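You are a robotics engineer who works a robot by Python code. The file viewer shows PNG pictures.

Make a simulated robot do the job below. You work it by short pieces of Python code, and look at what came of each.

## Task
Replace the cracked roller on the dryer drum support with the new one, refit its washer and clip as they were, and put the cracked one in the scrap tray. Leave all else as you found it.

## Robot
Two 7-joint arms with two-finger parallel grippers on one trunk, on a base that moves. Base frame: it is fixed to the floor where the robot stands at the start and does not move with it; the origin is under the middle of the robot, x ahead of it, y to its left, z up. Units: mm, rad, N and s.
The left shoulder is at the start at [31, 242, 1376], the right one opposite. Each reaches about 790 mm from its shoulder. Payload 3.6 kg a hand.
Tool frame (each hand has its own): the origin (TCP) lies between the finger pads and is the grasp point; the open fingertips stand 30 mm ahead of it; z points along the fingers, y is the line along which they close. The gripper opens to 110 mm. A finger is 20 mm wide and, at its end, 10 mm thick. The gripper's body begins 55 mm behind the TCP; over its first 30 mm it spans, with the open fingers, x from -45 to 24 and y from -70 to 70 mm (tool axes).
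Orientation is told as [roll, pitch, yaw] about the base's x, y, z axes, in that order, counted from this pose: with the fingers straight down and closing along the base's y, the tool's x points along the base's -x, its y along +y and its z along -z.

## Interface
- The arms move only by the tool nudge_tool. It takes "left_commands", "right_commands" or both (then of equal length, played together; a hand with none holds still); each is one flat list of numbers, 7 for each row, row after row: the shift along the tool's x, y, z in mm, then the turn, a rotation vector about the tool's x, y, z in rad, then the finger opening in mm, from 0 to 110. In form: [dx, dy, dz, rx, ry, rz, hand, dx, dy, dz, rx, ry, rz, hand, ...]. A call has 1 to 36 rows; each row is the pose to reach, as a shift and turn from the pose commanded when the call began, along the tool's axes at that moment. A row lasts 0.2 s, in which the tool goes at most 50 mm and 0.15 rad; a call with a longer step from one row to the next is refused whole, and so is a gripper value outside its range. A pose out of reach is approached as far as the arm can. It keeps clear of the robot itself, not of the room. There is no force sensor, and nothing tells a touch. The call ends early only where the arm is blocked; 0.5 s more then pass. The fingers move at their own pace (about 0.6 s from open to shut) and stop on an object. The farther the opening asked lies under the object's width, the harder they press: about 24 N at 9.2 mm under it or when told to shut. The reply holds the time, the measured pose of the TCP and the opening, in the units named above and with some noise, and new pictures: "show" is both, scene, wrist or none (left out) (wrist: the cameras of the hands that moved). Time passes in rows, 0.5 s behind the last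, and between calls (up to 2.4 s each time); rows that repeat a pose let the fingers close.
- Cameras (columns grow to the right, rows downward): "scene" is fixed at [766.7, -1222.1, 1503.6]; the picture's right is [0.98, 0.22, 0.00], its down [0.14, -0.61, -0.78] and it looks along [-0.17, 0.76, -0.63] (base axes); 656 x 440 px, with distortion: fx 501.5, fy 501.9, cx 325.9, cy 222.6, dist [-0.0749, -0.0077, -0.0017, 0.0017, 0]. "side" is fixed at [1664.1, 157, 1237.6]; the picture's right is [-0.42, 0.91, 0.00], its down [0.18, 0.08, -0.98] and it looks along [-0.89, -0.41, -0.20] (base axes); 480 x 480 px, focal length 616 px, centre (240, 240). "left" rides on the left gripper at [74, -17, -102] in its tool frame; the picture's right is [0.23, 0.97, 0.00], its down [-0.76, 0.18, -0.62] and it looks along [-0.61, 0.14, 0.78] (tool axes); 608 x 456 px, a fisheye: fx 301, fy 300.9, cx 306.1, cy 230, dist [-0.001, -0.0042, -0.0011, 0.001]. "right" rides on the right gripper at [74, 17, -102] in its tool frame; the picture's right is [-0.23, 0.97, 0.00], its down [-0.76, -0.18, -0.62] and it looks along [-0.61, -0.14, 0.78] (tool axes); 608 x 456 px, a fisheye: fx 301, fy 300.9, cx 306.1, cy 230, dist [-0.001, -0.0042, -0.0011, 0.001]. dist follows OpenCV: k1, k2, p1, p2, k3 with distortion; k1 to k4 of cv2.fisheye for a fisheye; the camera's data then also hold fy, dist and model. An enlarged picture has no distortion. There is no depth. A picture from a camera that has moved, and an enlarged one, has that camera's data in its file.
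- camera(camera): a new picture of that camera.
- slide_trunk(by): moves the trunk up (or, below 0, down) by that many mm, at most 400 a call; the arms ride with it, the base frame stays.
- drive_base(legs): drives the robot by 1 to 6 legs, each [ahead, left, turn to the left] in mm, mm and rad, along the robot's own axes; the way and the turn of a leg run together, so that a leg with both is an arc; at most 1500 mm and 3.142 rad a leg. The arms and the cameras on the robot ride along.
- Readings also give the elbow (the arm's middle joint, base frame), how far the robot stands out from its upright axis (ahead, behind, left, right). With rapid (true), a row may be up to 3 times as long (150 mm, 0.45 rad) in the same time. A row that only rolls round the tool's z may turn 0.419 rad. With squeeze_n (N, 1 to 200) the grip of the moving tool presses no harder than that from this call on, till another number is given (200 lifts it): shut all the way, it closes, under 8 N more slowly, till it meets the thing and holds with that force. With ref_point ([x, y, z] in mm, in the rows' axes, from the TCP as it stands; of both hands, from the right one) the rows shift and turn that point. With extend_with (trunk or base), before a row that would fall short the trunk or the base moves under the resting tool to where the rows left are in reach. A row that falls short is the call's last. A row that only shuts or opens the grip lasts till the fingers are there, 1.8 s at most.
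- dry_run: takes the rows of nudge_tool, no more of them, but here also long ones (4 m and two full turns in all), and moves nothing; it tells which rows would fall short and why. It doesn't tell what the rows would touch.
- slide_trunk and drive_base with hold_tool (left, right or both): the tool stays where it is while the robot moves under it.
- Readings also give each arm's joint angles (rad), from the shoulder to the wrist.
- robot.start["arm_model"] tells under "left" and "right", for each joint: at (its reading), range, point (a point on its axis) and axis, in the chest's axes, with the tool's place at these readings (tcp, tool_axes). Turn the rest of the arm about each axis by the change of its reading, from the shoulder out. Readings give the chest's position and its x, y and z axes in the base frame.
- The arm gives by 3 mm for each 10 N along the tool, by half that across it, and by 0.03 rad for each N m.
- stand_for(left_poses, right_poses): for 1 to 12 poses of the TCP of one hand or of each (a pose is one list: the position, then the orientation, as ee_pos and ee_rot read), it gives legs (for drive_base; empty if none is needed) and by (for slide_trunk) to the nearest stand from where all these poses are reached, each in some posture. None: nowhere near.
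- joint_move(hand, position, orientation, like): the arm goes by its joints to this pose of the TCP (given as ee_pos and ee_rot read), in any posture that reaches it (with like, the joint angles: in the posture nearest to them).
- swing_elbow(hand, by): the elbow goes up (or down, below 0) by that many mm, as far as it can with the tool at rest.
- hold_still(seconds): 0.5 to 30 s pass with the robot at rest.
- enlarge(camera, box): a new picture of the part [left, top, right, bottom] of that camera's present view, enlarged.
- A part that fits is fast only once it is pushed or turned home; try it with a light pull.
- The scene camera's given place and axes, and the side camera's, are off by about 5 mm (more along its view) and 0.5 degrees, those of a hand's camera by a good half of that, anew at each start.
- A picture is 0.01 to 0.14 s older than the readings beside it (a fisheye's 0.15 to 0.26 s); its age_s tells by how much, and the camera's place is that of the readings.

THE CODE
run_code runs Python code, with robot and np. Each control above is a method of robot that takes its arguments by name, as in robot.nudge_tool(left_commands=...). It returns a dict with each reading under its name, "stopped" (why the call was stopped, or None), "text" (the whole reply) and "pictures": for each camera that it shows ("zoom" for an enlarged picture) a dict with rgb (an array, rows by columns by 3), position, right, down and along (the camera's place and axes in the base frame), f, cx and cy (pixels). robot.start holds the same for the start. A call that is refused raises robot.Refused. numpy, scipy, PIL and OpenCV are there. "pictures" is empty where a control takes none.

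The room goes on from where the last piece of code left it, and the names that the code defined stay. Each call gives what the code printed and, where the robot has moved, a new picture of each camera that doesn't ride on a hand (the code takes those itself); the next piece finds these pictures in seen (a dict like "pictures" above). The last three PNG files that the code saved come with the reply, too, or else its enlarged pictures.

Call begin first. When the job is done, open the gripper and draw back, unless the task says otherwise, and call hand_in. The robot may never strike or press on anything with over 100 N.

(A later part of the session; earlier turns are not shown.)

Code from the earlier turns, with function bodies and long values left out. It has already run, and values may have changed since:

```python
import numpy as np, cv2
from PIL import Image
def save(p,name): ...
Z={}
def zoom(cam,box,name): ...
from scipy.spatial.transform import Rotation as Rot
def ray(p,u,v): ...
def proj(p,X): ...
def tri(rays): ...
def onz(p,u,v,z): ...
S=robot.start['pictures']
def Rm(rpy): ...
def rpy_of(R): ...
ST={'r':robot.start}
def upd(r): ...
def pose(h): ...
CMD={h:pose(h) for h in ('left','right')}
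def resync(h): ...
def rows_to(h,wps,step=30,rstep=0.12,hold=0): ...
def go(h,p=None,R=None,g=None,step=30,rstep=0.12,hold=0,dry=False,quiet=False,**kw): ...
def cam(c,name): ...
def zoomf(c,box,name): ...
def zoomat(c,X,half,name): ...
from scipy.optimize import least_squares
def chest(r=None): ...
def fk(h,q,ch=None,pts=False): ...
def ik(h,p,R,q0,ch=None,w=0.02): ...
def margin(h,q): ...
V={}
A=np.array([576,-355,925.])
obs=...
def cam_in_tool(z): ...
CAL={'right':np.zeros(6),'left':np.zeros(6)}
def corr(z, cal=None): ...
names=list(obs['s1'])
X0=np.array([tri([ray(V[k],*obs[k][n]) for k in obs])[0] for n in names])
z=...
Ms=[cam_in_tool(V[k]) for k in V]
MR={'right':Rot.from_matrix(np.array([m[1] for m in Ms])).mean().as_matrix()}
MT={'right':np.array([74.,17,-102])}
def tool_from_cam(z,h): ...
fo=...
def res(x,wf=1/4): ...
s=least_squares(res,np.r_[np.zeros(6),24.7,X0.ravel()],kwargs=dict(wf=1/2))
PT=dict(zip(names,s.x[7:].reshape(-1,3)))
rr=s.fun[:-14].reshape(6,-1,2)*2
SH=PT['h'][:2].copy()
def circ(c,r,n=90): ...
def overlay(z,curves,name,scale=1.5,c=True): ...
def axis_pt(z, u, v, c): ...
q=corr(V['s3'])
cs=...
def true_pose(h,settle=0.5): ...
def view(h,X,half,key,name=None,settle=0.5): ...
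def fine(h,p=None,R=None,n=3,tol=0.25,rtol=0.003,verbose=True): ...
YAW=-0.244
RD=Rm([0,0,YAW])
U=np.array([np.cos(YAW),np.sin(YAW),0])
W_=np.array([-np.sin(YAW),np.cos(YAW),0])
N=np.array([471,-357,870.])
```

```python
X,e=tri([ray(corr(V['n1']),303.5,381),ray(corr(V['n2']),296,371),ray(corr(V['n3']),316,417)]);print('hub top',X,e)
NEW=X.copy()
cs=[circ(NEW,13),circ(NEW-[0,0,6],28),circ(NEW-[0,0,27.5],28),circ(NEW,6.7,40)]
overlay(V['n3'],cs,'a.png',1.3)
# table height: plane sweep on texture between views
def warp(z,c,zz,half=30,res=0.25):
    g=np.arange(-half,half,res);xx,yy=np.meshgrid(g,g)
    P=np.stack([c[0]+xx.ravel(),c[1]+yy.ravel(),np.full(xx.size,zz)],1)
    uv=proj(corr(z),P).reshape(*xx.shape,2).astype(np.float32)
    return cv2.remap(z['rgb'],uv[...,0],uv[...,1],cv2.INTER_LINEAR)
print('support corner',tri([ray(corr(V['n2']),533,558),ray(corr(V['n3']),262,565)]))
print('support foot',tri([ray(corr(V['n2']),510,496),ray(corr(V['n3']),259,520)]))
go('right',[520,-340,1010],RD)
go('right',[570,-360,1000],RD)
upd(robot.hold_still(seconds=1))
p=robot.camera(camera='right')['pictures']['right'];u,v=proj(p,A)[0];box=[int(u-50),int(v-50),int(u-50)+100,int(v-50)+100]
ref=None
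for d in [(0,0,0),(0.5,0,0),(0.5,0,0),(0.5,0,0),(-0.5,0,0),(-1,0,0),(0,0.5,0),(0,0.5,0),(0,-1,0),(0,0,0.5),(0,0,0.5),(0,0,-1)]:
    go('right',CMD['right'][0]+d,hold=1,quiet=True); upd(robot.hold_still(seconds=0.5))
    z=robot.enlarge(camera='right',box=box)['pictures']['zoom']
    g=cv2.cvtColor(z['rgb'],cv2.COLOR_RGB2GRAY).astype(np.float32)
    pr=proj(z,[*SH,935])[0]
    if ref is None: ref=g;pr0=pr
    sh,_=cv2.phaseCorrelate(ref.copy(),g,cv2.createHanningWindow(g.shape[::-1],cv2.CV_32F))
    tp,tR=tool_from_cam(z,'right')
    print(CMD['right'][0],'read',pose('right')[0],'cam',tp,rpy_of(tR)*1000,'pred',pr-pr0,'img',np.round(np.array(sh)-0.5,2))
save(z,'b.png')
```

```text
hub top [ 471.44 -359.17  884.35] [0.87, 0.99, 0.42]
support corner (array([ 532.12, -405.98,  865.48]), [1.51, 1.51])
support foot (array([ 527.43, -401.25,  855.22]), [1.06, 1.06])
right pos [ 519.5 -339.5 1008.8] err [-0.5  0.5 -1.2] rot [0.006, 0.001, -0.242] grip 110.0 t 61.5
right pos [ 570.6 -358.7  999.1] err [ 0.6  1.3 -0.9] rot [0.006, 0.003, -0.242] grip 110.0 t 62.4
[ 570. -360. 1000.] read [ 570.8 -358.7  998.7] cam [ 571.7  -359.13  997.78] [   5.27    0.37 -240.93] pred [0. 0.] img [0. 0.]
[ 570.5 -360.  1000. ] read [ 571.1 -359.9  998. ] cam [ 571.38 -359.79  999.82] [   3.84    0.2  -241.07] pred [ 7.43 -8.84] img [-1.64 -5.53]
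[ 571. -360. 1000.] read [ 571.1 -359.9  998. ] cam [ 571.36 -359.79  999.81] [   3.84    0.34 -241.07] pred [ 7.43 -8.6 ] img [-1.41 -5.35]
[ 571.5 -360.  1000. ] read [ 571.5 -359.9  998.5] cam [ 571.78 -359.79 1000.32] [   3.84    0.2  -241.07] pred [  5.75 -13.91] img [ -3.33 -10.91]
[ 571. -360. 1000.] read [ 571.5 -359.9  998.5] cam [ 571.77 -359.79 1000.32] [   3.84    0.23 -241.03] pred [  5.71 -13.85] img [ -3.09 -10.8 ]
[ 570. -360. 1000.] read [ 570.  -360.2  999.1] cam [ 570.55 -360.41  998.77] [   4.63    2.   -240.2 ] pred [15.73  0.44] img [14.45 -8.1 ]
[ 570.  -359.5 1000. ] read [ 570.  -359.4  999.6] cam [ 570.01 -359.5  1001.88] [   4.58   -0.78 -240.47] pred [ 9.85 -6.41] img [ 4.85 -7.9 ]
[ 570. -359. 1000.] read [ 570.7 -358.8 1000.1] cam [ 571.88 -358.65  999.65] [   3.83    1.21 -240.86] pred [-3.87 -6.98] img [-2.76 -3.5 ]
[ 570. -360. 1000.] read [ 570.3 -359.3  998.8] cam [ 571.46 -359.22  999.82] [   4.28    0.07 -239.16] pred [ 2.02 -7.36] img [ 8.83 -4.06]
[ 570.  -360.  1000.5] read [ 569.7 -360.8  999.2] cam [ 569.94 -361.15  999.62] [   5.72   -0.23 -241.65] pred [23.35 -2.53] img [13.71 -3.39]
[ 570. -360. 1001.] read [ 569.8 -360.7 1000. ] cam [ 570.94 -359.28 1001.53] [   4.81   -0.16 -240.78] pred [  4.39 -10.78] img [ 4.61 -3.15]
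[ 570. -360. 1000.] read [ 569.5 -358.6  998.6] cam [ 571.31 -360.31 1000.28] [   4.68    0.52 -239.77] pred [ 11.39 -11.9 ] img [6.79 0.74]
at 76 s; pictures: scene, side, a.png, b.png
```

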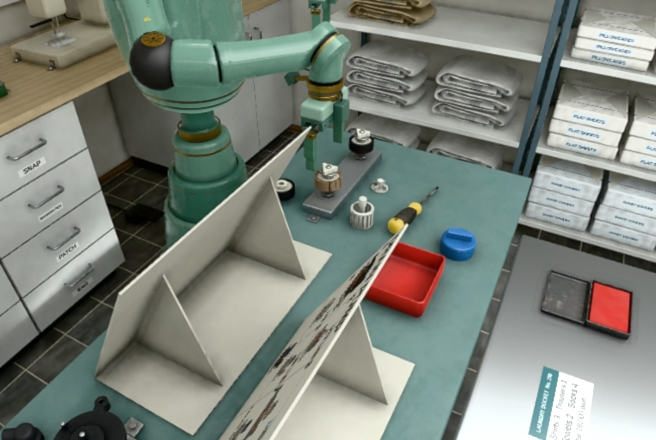

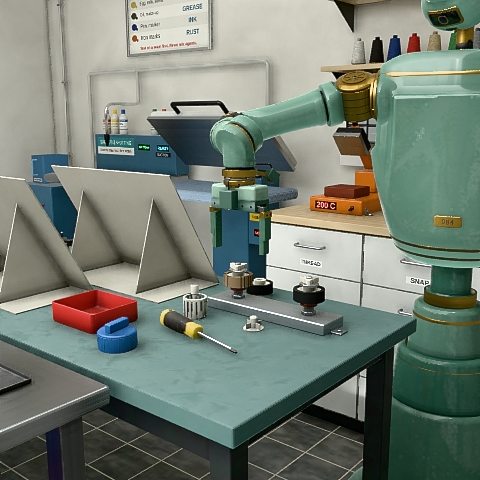

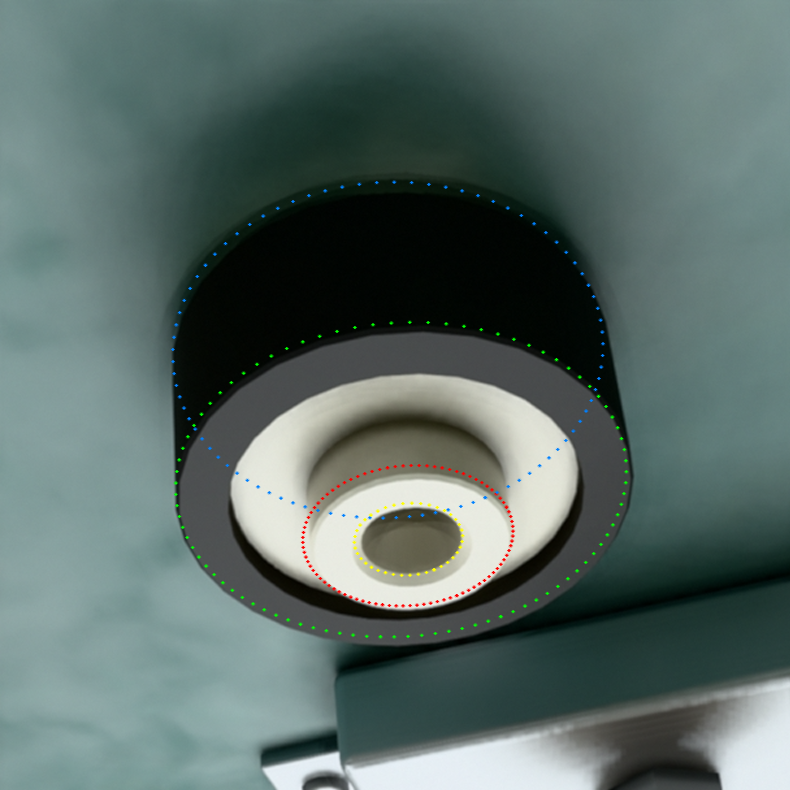

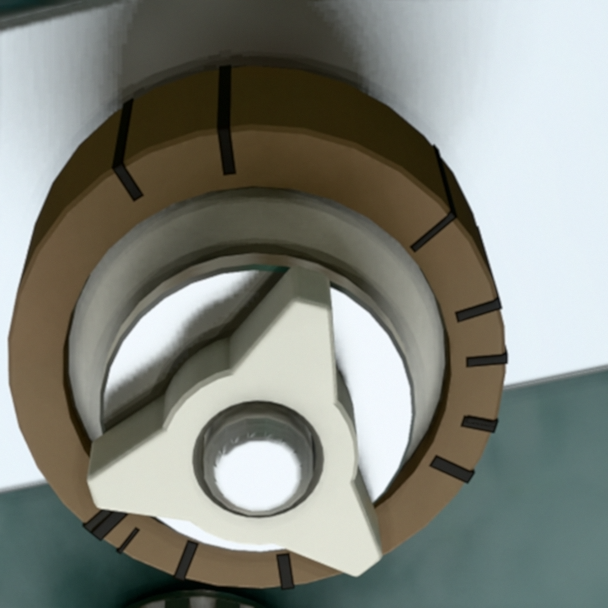

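```python
# fold the mean offset into my tracked command
CMD['right']=(CMD['right'][0]+[0.8,0.1,0],Rm([0.0045,0.0003,-0.2405]))
def rep(h='right'):
    tp,tR=true_pose(h);p,R=CMD[h]
    print('cmd',p,'cam-cmd',tp-p,'read-cmd',pose(h)[0]-p,'rot mrad',Rot.from_matrix(tR@R.T).as_rotvec()*1000,'grip',ST['r'][h+'_grip_width'])
def fixedzoom(c,X,half,name):
    p=S[c];u,v=proj(p,X)[0];H,W=p['rgb'].shape[:2]
    hu=half*W/H
    return zoom(c,[int(round(u-hu)),int(round(v-half)),int(round(u+hu)),int(round(v+half))],name)
GC=np.array([*SH,966.3])-3.6*W_
go('right',GC+[0,0,25],RD,g=50,hold=2)
go('right',GC+[0,0,4],step=8,hold=1)
rep()
z=view('right',[*SH,938],75,'g1','a.png')
fixedzoom('side',[*SH,930],40,'b.png');fixedzoom('scene',[*SH,935],37,'c.png');
tp,tR=z['tool']
hx=onz(corr(z),304,304,944);print(tp)
```

```text
right pos [ 574.9 -365.7  989.9] err [-0.51 -0.78 -1.4 ] rot [-0.004, -0.001, -0.241] grip 49.6 t 76.3
right pos [ 573.4 -364.8  969.6] err [-2.01  0.12 -0.7 ] rot [-0.004, -0.001, -0.243] grip 49.6 t 77.4
cmd [ 575.41 -364.92  970.3 ] cam-cmd [-1.01 -1.04  0.59] read-cmd [-2.11  0.02 -0.7 ] rot mrad [-4.08  0.69  1.92] grip 49.6
[ 574.89 -366.07  970.39]
at 78 s; pictures: scene, side, a.png, b.png, c.png
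```

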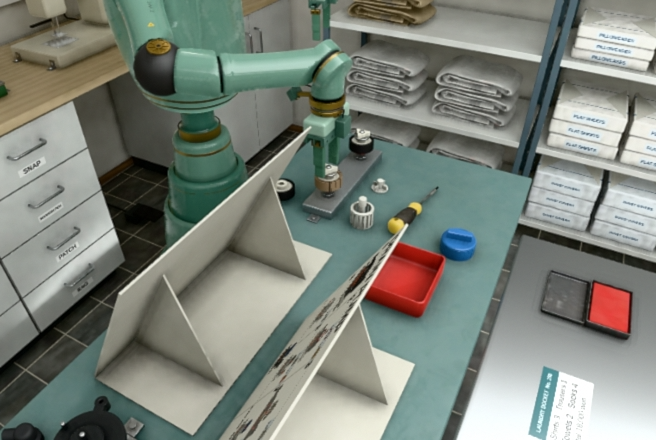

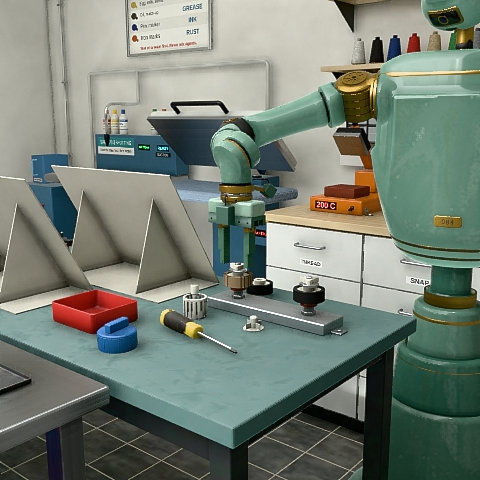

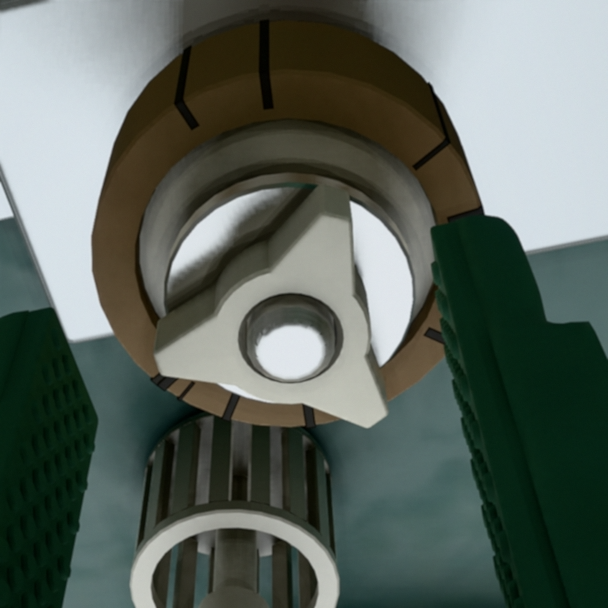

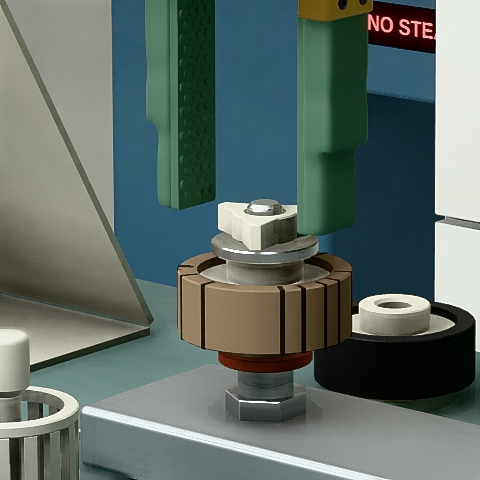

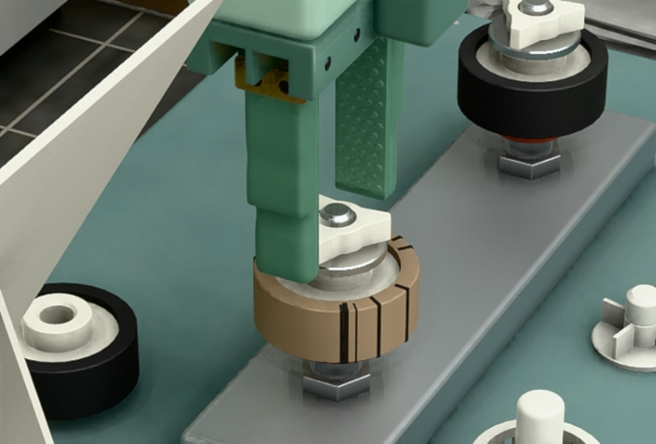

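```python
def tool_pt(z,u,v,zt):
    o,d=ray(corr(z),u,v);p,R=z['tool'];o=R.T@(o-p);d=R.T@d
    return o+d*(zt-o[2])/d[2]
z=V['g1']
for n,uv,zt in [('hole',(290,338),26.3),('tipL',(158,365),26.3),('tip2',(335,236),26.3),('tip3',(377,422),26.3),('Lnear',(52,308),30),('Lfar',(98,421),30),('Rnear',(432,227),30)]:
    print(n,tool_pt(z,*uv,zt))
```

```text
hole [ 0.65  3.89 26.3 ]
tipL [  0.49 -13.91  26.3 ]
tip2 [13.51 12.26 26.3 ]
tip3 [-15.06  12.64  26.3 ]
Lnear [  9.83 -25.86  30.  ]
Lfar [ -8.82 -25.73  30.  ]
Rnear [10.16 24.04 30.  ]
at 78 s; pictures: none, as the robot has not moved
```

```python
FC=np.array([0.5,-0.9,0])
go('right',CMD['right'][0]+1.2*W_+[0,0,-3.7],Rm([0.003,0,YAW]),step=5,hold=1)
go('right',g=36,hold=2)
go('right',g=0,hold=5,squeeze_n=200)
rep()
z=view('right',[*SH,938],75,'g2','a.png')
fixedzoom('side',[*SH,930],40,'b.png');
```

```text
right pos [ 573.5 -362.9  965.9] err [-2.2   0.85 -0.7 ] rot [-0.004, -0.001, -0.241] grip 49.6 t 79.0
right pos [ 573.3 -363.2  965.9] err [-2.4   0.55 -0.7 ] rot [-0.004, -0.001, -0.243] grip 35.7 t 80.0
right pos [ 574.4 -363.7  967. ] err [-1.3   0.05  0.4 ] rot [-0.003, 0.0, -0.244] grip 29.1 t 81.6
cmd [ 575.7  -363.75  966.6 ] cam-cmd [-0.69 -1.7  -0.27] read-cmd [-1.3   0.05  0.4 ] rot mrad [-7.41  2.53 -0.28] grip 29.1
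at 83 s; pictures: scene, side, a.png, b.png
```

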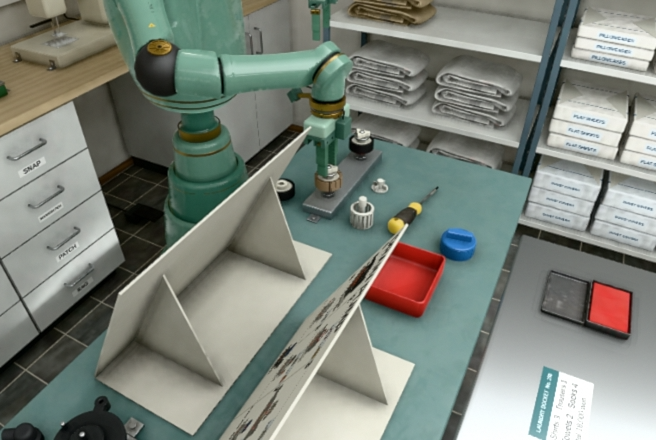

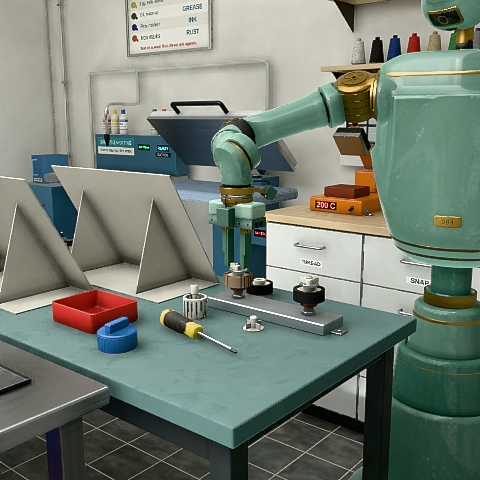

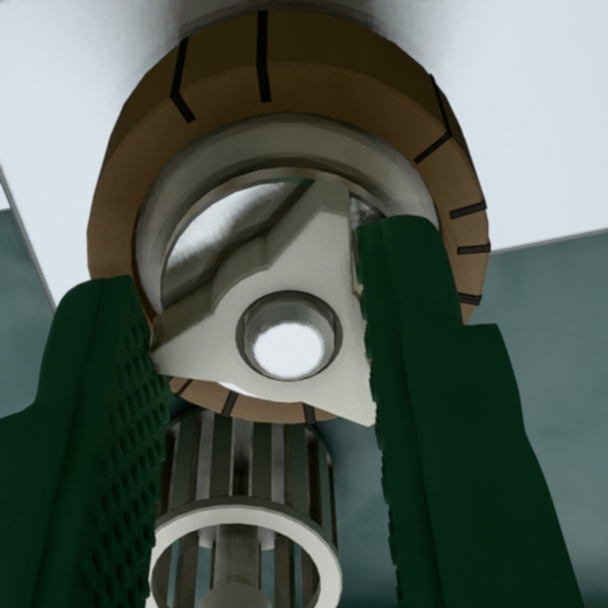

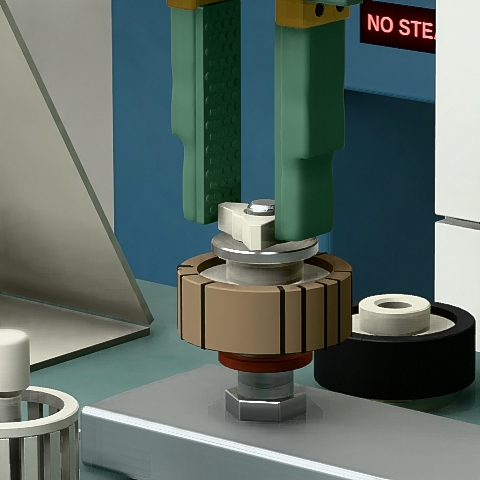

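```python
CLIP_ON=(CMD['right'][0].copy(),CMD['right'][1].copy())
go('right',CLIP_ON[0]+[0,0,7],step=1.0,hold=2)
rep()
z=view('right',[*SH,942],75,'g3','a.png')
fixedzoom('side',[*SH,930],40,'b.png');
```

```text
right pos [ 575.4 -365.1  972.3] err [-0.3  -1.35 -1.3 ] rot [-0.004, 0.0, -0.24] grip 29.1 t 84.5
cmd [ 575.7  -363.75  973.6 ] cam-cmd [ 0.16 -0.51 -1.1 ] read-cmd [-0.3  -1.25 -1.4 ] rot mrad [-5.81  2.16  2.98] grip 29.1
at 86 s; pictures: scene, side, a.png, b.png
```

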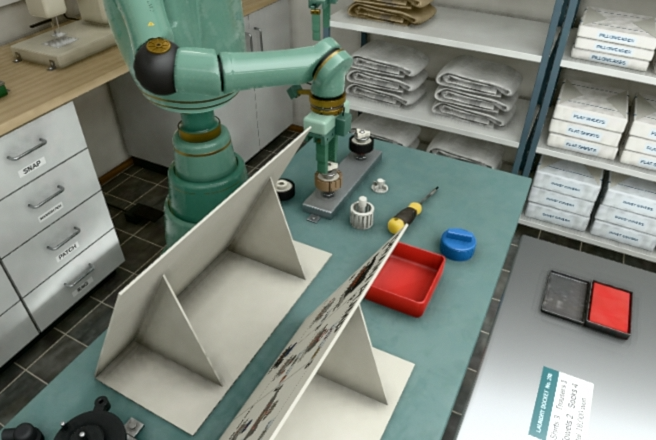

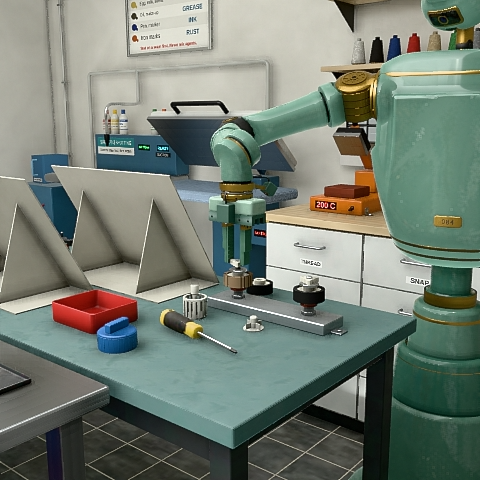

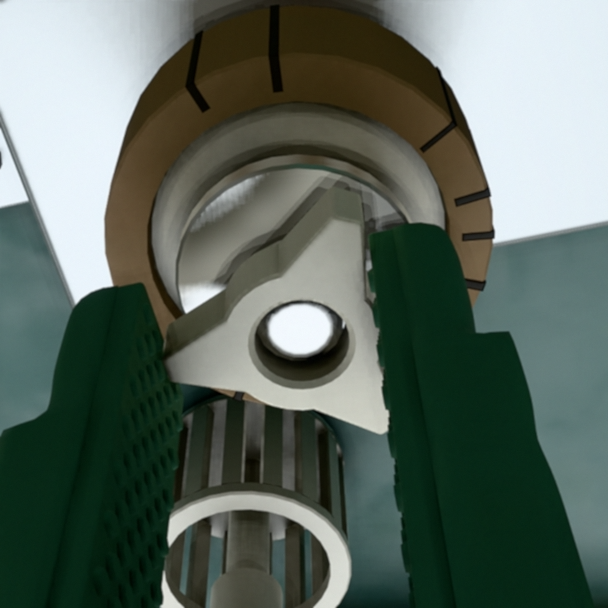

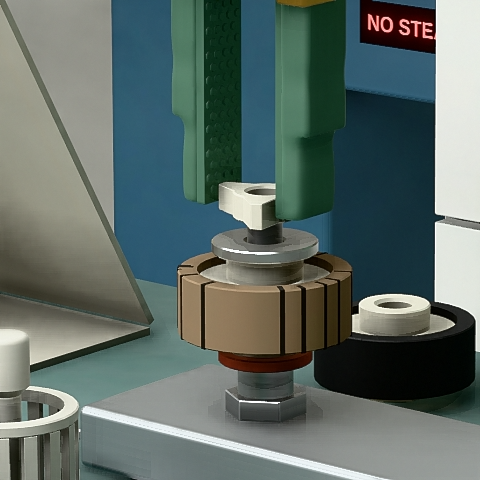

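```python
go('right',CLIP_ON[0]+[0,0,16],step=2)
z=view('right',[*SH,946],75,'g4','a.png')
go('right',CLIP_ON[0]+[0,0,40],step=10)
fixedzoom('side',[*SH,930],40,'b.png');
SH3=np.array([*SH,0.])
PCLIP=SH3-92*U+75*W_
go('right',PCLIP+[0,0,1005],RD,step=20)
go('right',PCLIP+[0,0,895],step=15,hold=1)
rep()
z=view('right',PCLIP+[0,0,860],150,'g5','c.png')
```

```text
right pos [ 574.3 -365.2  982.1] err [-1.4  -1.45 -0.5 ] rot [-0.004, -0.002, -0.24] grip 29.1 t 86.8
right pos [ 573.1 -363.1 1004.4] err [-2.6   0.65 -2.2 ] rot [-0.004, 0.0, -0.24] grip 29.1 t 88.4
right pos [ 504.2 -264.1 1004.4] err [-0.92  2.32 -0.6 ] rot [-0.005, -0.002, -0.24] grip 29.1 t 90.1
right pos [ 504.5 -265.8  893.7] err [-0.62  0.62 -1.3 ] rot [-0.004, 0.0, -0.242] grip 29.1 t 92.1
cmd [ 505.12 -266.42  895.  ] cam-cmd [-1.07 -0.55  0.86] read-cmd [-0.82  0.82 -1.  ] rot mrad [-2.02  0.09  1.56] grip 29.1
at 93 s; pictures: scene, side, a.png, b.png, c.png
```

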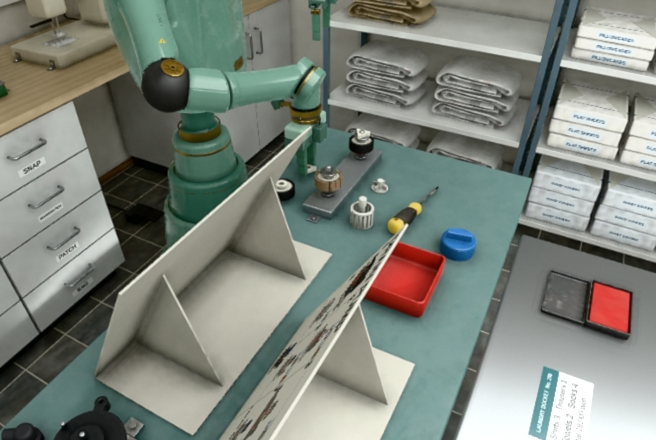

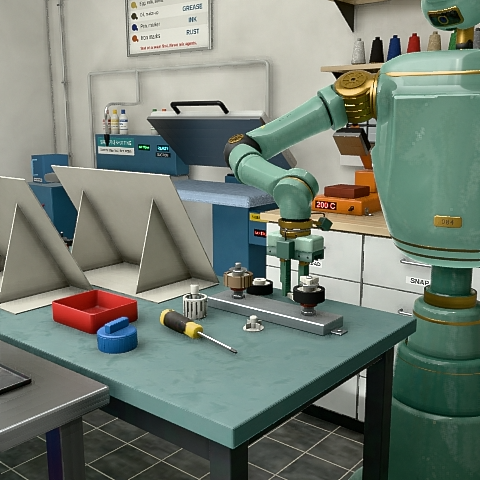

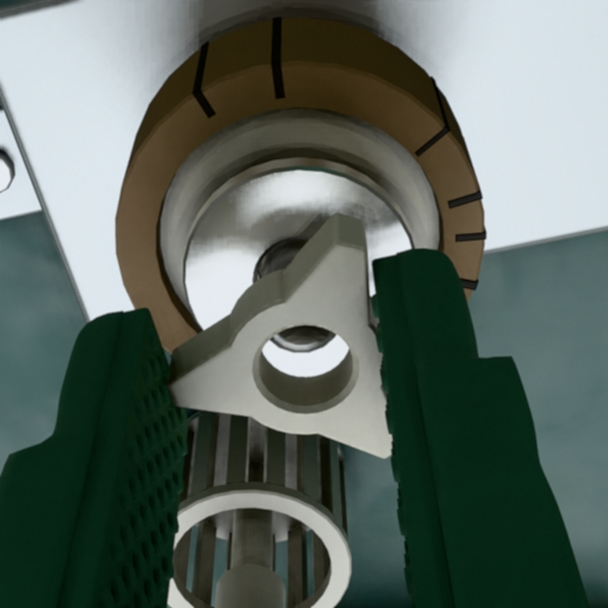

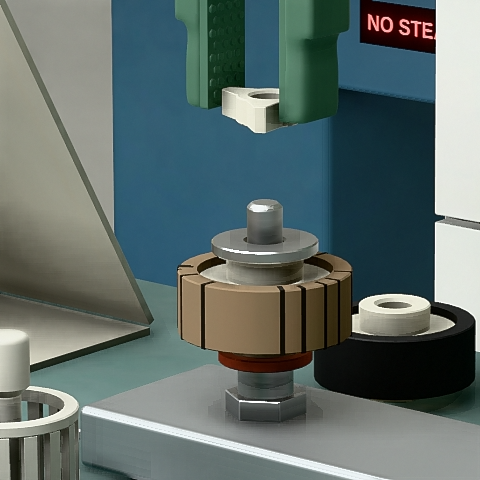

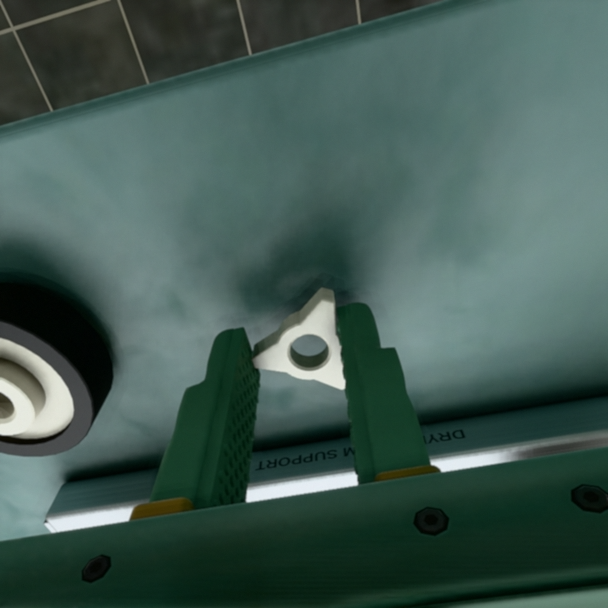

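```python
print(tri([ray(corr(V['n2']),510,496),ray(corr(V['n3']),259,520),ray(corr(V['g5']),65,483)]))
print(tri([ray(corr(V['n2']),533,558),ray(corr(V['n3']),262,565),ray(corr(V['g5']),47,522)]))
go('right',PCLIP+[0,0,886],step=3,hold=1)
rep()
fixedzoom('scene',PCLIP+[0,0,850],37,'a.png');
z=view('right',PCLIP+[0,0,856],75,'g6','b.png')
fixedzoom('side',PCLIP+[0,0,850],40,'c.png');
```

```text
(array([ 529.65, -402.5 ,  851.84]), [0.98, 2.22, 1.95])
(array([ 532.52, -405.88,  866.5 ]), [1.16, 2.27, 1.9])
right pos [ 502.7 -267.   884.9] err [-2.42 -0.58 -1.1 ] rot [-0.004, 0.0, -0.24] grip 29.1 t 94.1
cmd [ 505.12 -266.42  886.  ] cam-cmd [ 0.11 -1.19 -0.37] read-cmd [-2.12 -0.58 -0.9 ] rot mrad [-2.41  0.8   3.09] grip 29.1
at 95 s; pictures: scene, side, a.png, b.png, c.png
```

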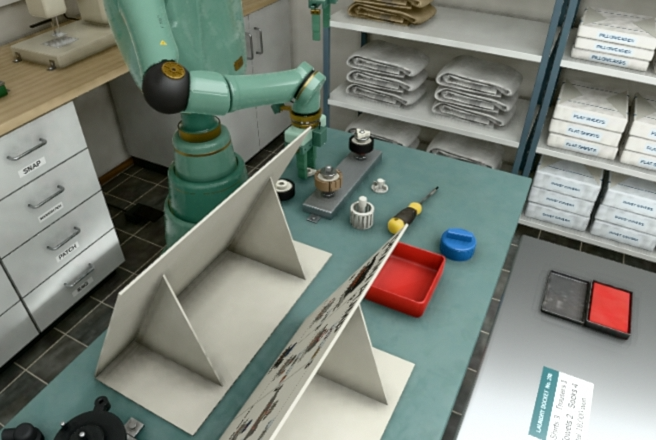

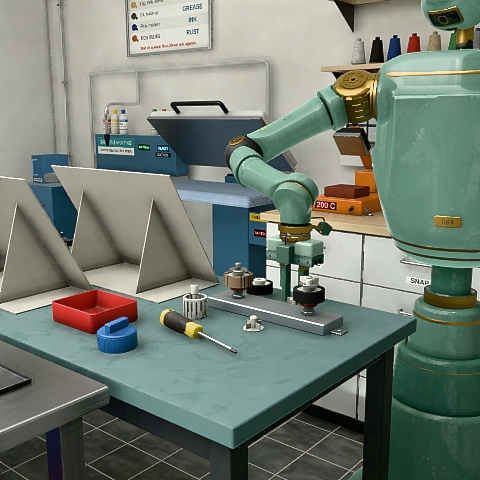

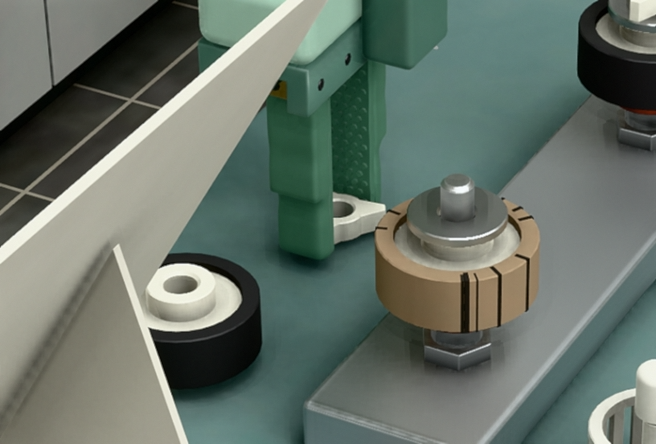

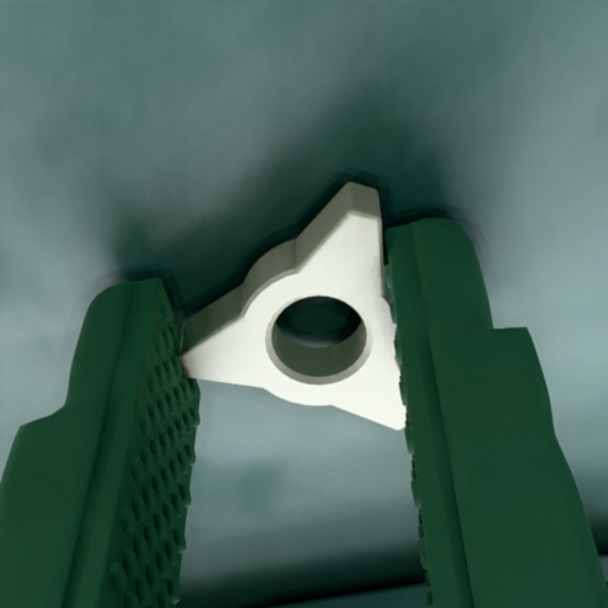

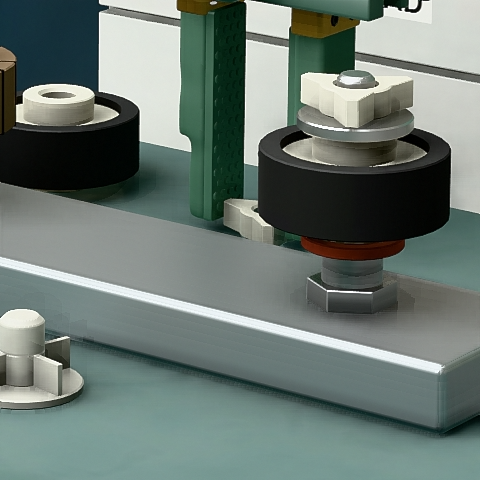

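```python
def gray(z): return cv2.cvtColor(z['rgb'],cv2.COLOR_RGB2GRAY).astype(np.float32)
def track(ref,g,box,m=30):
    x0,y0,x1,y1=box;t=ref[y0:y1,x0:x1]
    X0_,Y0_=max(x0-m,0),max(y0-m,0)
    w=g[Y0_:y1+m,X0_:x1+m];c=cv2.matchTemplate(w,t,cv2.TM_CCOEFF_NORMED)
    j,i=np.unravel_index(c.argmax(),c.shape)
    def sp(a,b,c_): return 0.5*(a-c_)/(a-2*b+c_)
    di=sp(*c[j,i-1:i+2]) if 0<i<c.shape[1]-1 else 0;dj=sp(*c[j-1:j+2,i]) if 0<j<c.shape[0]-1 else 0
    return np.array([X0_+i+di-x0,Y0_+j+dj-y0]),round(float(c.max()),3)
ref=gray(Z['c.png'])
for zz in (885,884,883,882,881,880):
    go('right',PCLIP+[0,0,zz],step=1,hold=1,quiet=True);upd(robot.hold_still(seconds=0.5))
    z=fixedzoom('side',PCLIP+[0,0,850],40,'c.png');d=track(ref,gray(z),(182,20,243,140))
    print(zz,pose('right')[0],d)
    if zz<=883 and (886-zz)-d[0][1]/2.9>1.2: break
z=view('right',PCLIP+[0,0,856],75,'g7','b.png')
```

```text
885 [ 503.3 -266.9  884.4] (array([-0.89,  2.1 ]), 0.996)
884 [ 504.4 -267.7  882.4] (array([-1.08,  6.66]), 0.994)
883 [ 504.8 -267.9  881.9] (array([-2.  ,  8.17]), 0.997)
882 [ 504.9 -267.4  881.9] (array([-0.89,  8.31]), 0.992)
881 [ 504.7 -268.2  881.5] (array([-0.82,  8.3 ]), 0.99)
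at 101 s; pictures: scene, side, c.png, b.png
```

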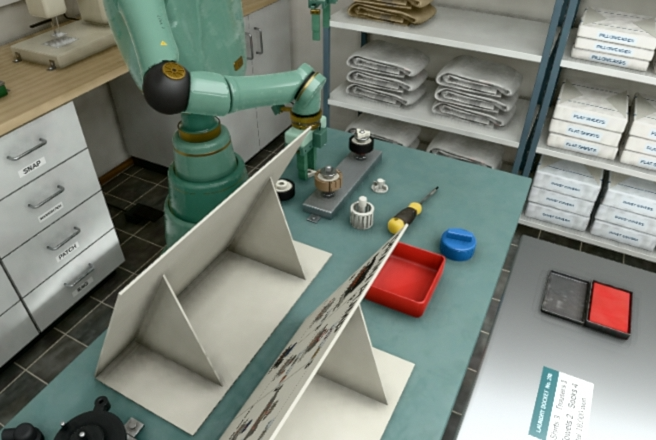

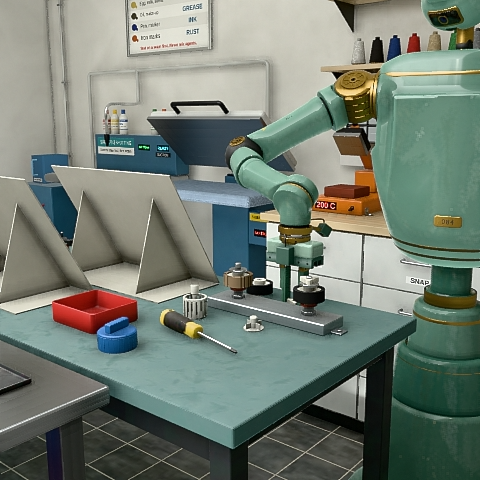

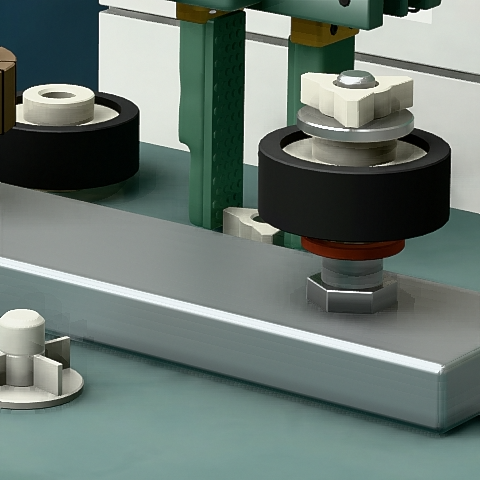

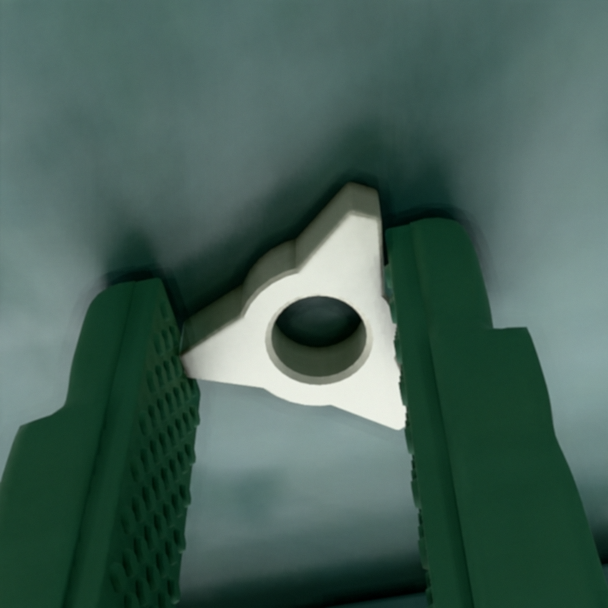

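```python
go('right',PCLIP+[0,0,882.8],step=1,hold=1,quiet=True)
go('right',g=46,hold=3)
z=view('right',PCLIP+[0,0,856],75,'g8','a.png')
go('right',PCLIP+[0,0,900],step=6,quiet=True)
go('right',PCLIP+[0,0,1005],step=25,quiet=True)
GW=SH3+[0,0,961.3]+(CLIP_ON[0]-GC)*[1,1,0]-0.4*W_
print(GW)
go('right',GW*[1,1,0]+[0,0,1005],RD,g=52,step=25,quiet=True)
go('right',GW+[0,0,8],step=12,hold=1)
rep()
z=view('right',[*SH,935],75,'w1','b.png')
fixedzoom('side',[*SH,930],40,'c.png');
```

```text
right pos [ 504.4 -266.5  881.5] err [-0.72 -0.08 -1.3 ] rot [-0.004, 0.0, -0.24] grip 45.9 t 102.8
[ 576.47 -360.65  961.3 ]
right pos [ 574.6 -359.8  968.5] err [-1.87  0.85 -0.8 ] rot [-0.002, 0.0, -0.242] grip 52.2 t 108.2
cmd [ 576.47 -360.65  969.3 ] cam-cmd [-0.61  0.96  1.81] read-cmd [-2.07  0.95 -0.6 ] rot mrad [-2.85  1.33  2.56] grip 52.2
at 109 s; pictures: scene, side, a.png, b.png, c.png
```

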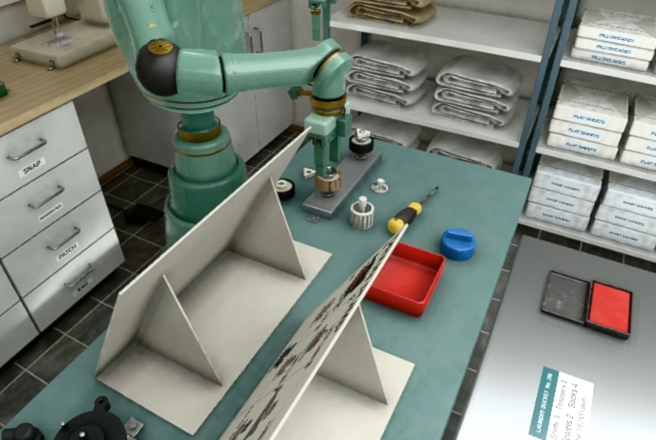

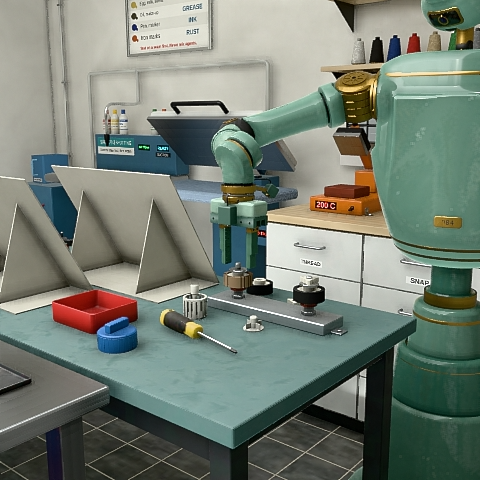

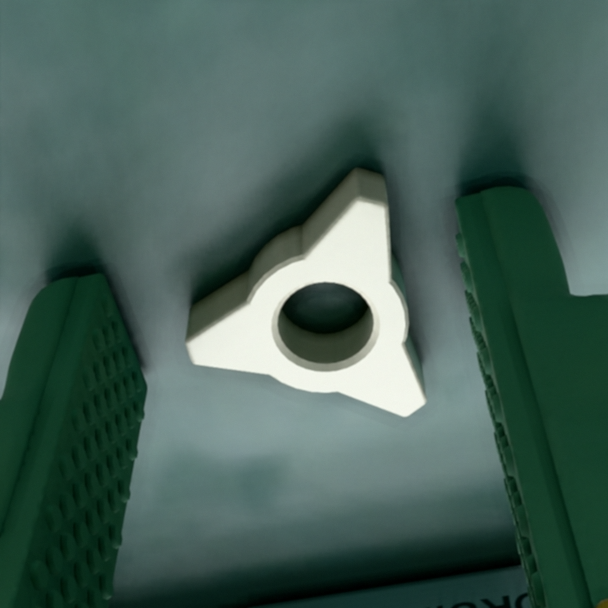

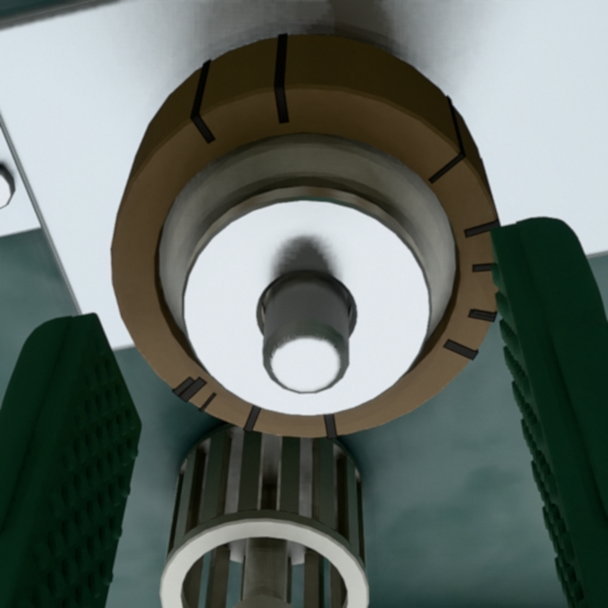

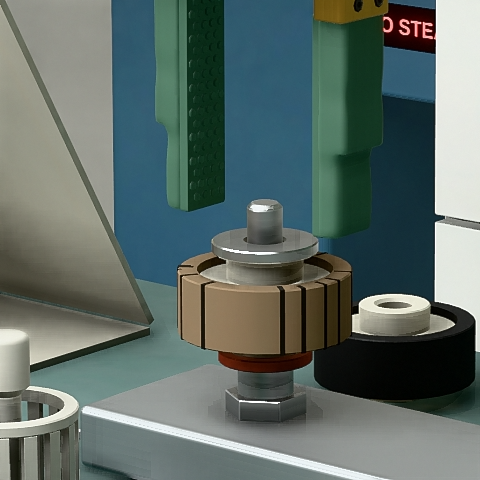

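```python
import os
print(sorted(os.listdir('.'))[:40])
def up(z,box,name,k=4,grid=10):
    x0,y0,x1,y1=box
    im=cv2.resize(z['rgb'][y0:y1,x0:x1],None,fx=k,fy=k,interpolation=cv2.INTER_CUBIC).copy()
    for x in range((x0//grid+1)*grid,x1,grid):
        X=int((x-x0+0.5)*k);cv2.line(im,(X,0),(X,8),(255,255,0),1)
        if x%(2*grid)==0: cv2.putText(im,str(x),(X-12,20),0,0.4,(255,255,0),1)
    for y in range((y0//grid+1)*grid,y1,grid):
        Y=int((y-y0+0.5)*k);cv2.line(im,(0,Y),(8,Y),(255,255,0),1)
        if y%(2*grid)==0: cv2.putText(im,str(y),(10,Y+4),0,0.4,(255,255,0),1)
    Image.fromarray(im).save(name)
zs=Z['c.png'];up(zs,(160,170,380,300),'a.png')
zb=zoom('side',[285,265,335,315],'b.png')
print(zs['f'],zb['f'])
```

```text
['.link', '.mark', '.new', '.shown', 'a.png', 'b.png', 'c.png', 'now.json', 'pics', 'printed.txt']
3698.7 5918.0
at 109 s; pictures: a.png, b.png
```

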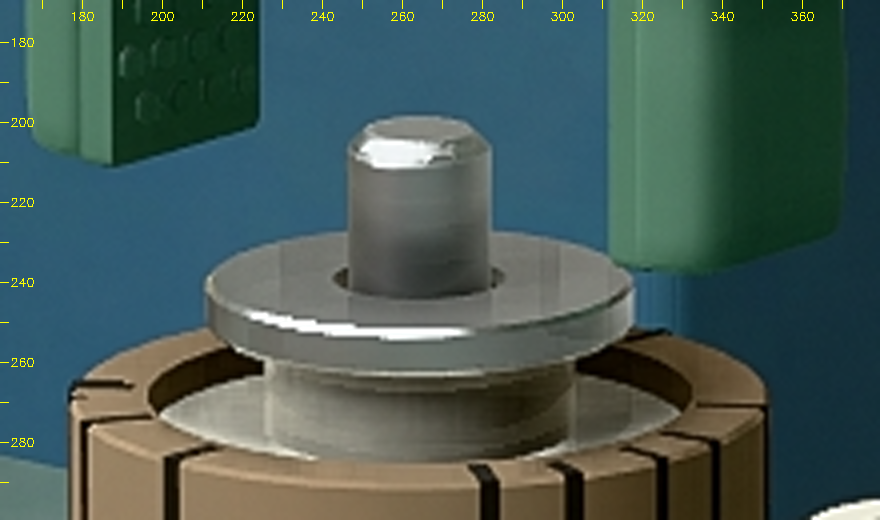

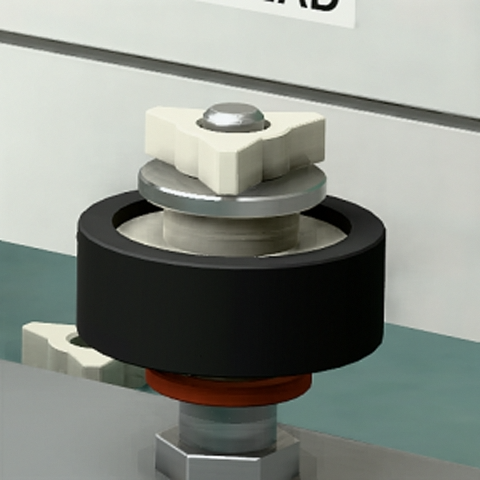

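```python
z=V['w1']
def fit_circle_tool(z,pts,zt):
    P=np.array([tool_pt(z,u,v,zt)[:2] for u,v in pts])
    Am=np.c_[2*P,np.ones(len(P))];s=np.linalg.lstsq(Am,(P**2).sum(1),rcond=None)[0]
    return s[:2]-FC[:2],np.sqrt(s[2]+s[:2]@s[:2])
print(fit_circle_tool(z,[(184,307),(430,307),(307,200),(307,415)],37.2))
print(tool_pt(z,305,363,24.2)-FC)
c,_=fit_circle_tool(z,[(184,307),(430,307),(307,200),(307,415)],37.2)
p=CMD['right'][0]+RD@np.array([c[0],c[1],0])+[0,0,-11.2]
go('right',p,step=3,hold=1)
rep()
zs=fixedzoom('side',[*SH,930],40,'c.png');up(zs,(160,190,380,320),'a.png')
z=view('right',[*SH,935],75,'w2','b.png')
```

```text
(array([-1.16, -0.12]), np.float64(16.93466375095932))
[-0.69 -0.16 24.2 ]
right pos [ 577.1 -360.9  957.2] err [-0.47  0.15 -0.9 ] rot [-0.004, 0.0, -0.242] grip 52.2 t 110.3
cmd [ 577.57 -361.05  958.1 ] cam-cmd [ 0.39 -0.29  0.03] read-cmd [-0.47  0.35 -0.7 ] rot mrad [-3.51 -0.15  1.32] grip 52.2
at 111 s; pictures: scene, side, c.png, a.png, b.png
```

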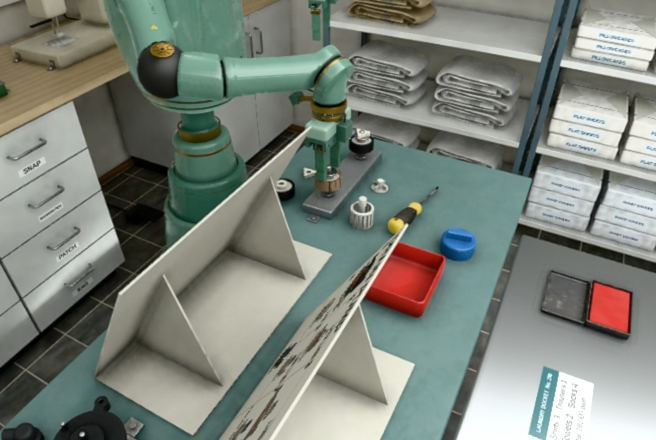

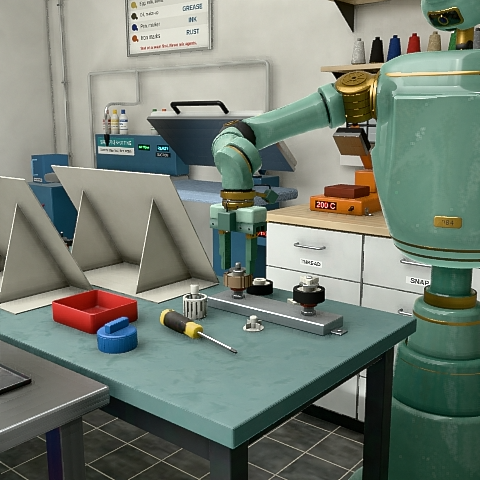

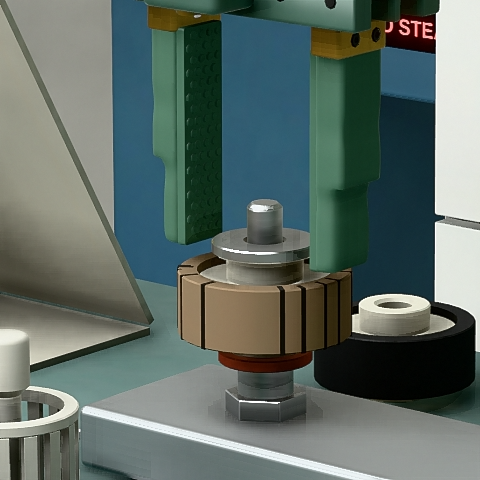

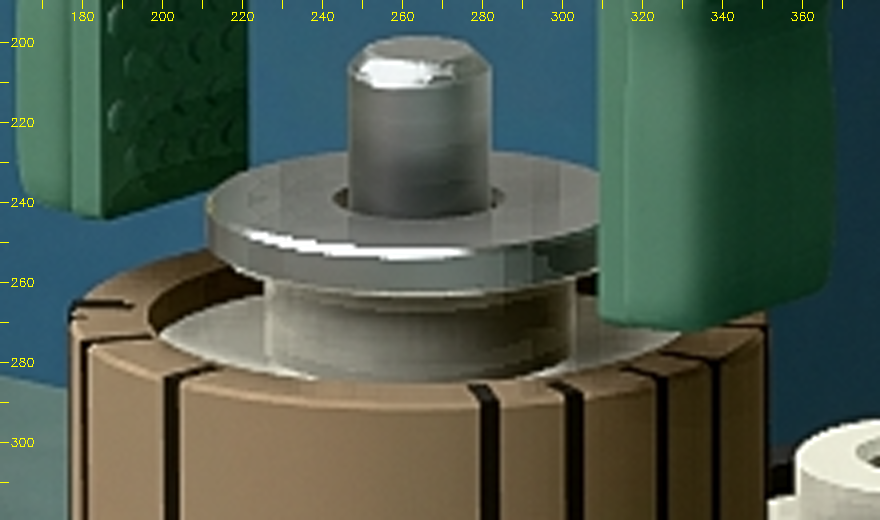

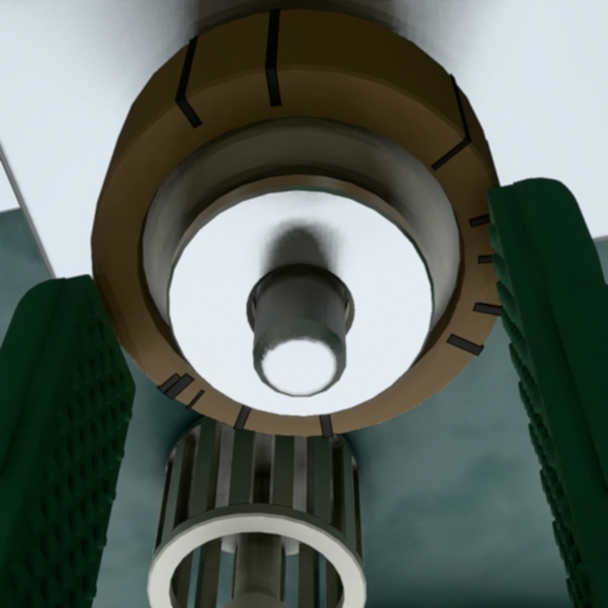

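```python
go('right',g=42,hold=2,quiet=True)
go('right',g=0,hold=7,squeeze_n=15)
WASH_ON=(CMD['right'][0].copy(),CMD['right'][1].copy())
z=view('right',[*SH,935],75,'w3','a.png')
go('right',WASH_ON[0]+[0,0,6],step=1.5,hold=1)
zs=fixedzoom('side',[*SH,930],40,'c.png');up(zs,(160,170,380,300),'b.png')
z=view('right',[*SH,940],75,'w4','c.png')
```

```text
right pos [ 577.4 -361.4  957.2] err [-0.17 -0.35 -0.9 ] rot [-0.004, 0.0, -0.242] grip 35.1 t 114.5
right pos [ 576.2 -361.7  962. ] err [-1.37 -0.65 -2.1 ] rot [-0.002, 0.0, -0.24] grip 35.1 t 116.1
at 117 s; pictures: scene, side, a.png, b.png, c.png
```

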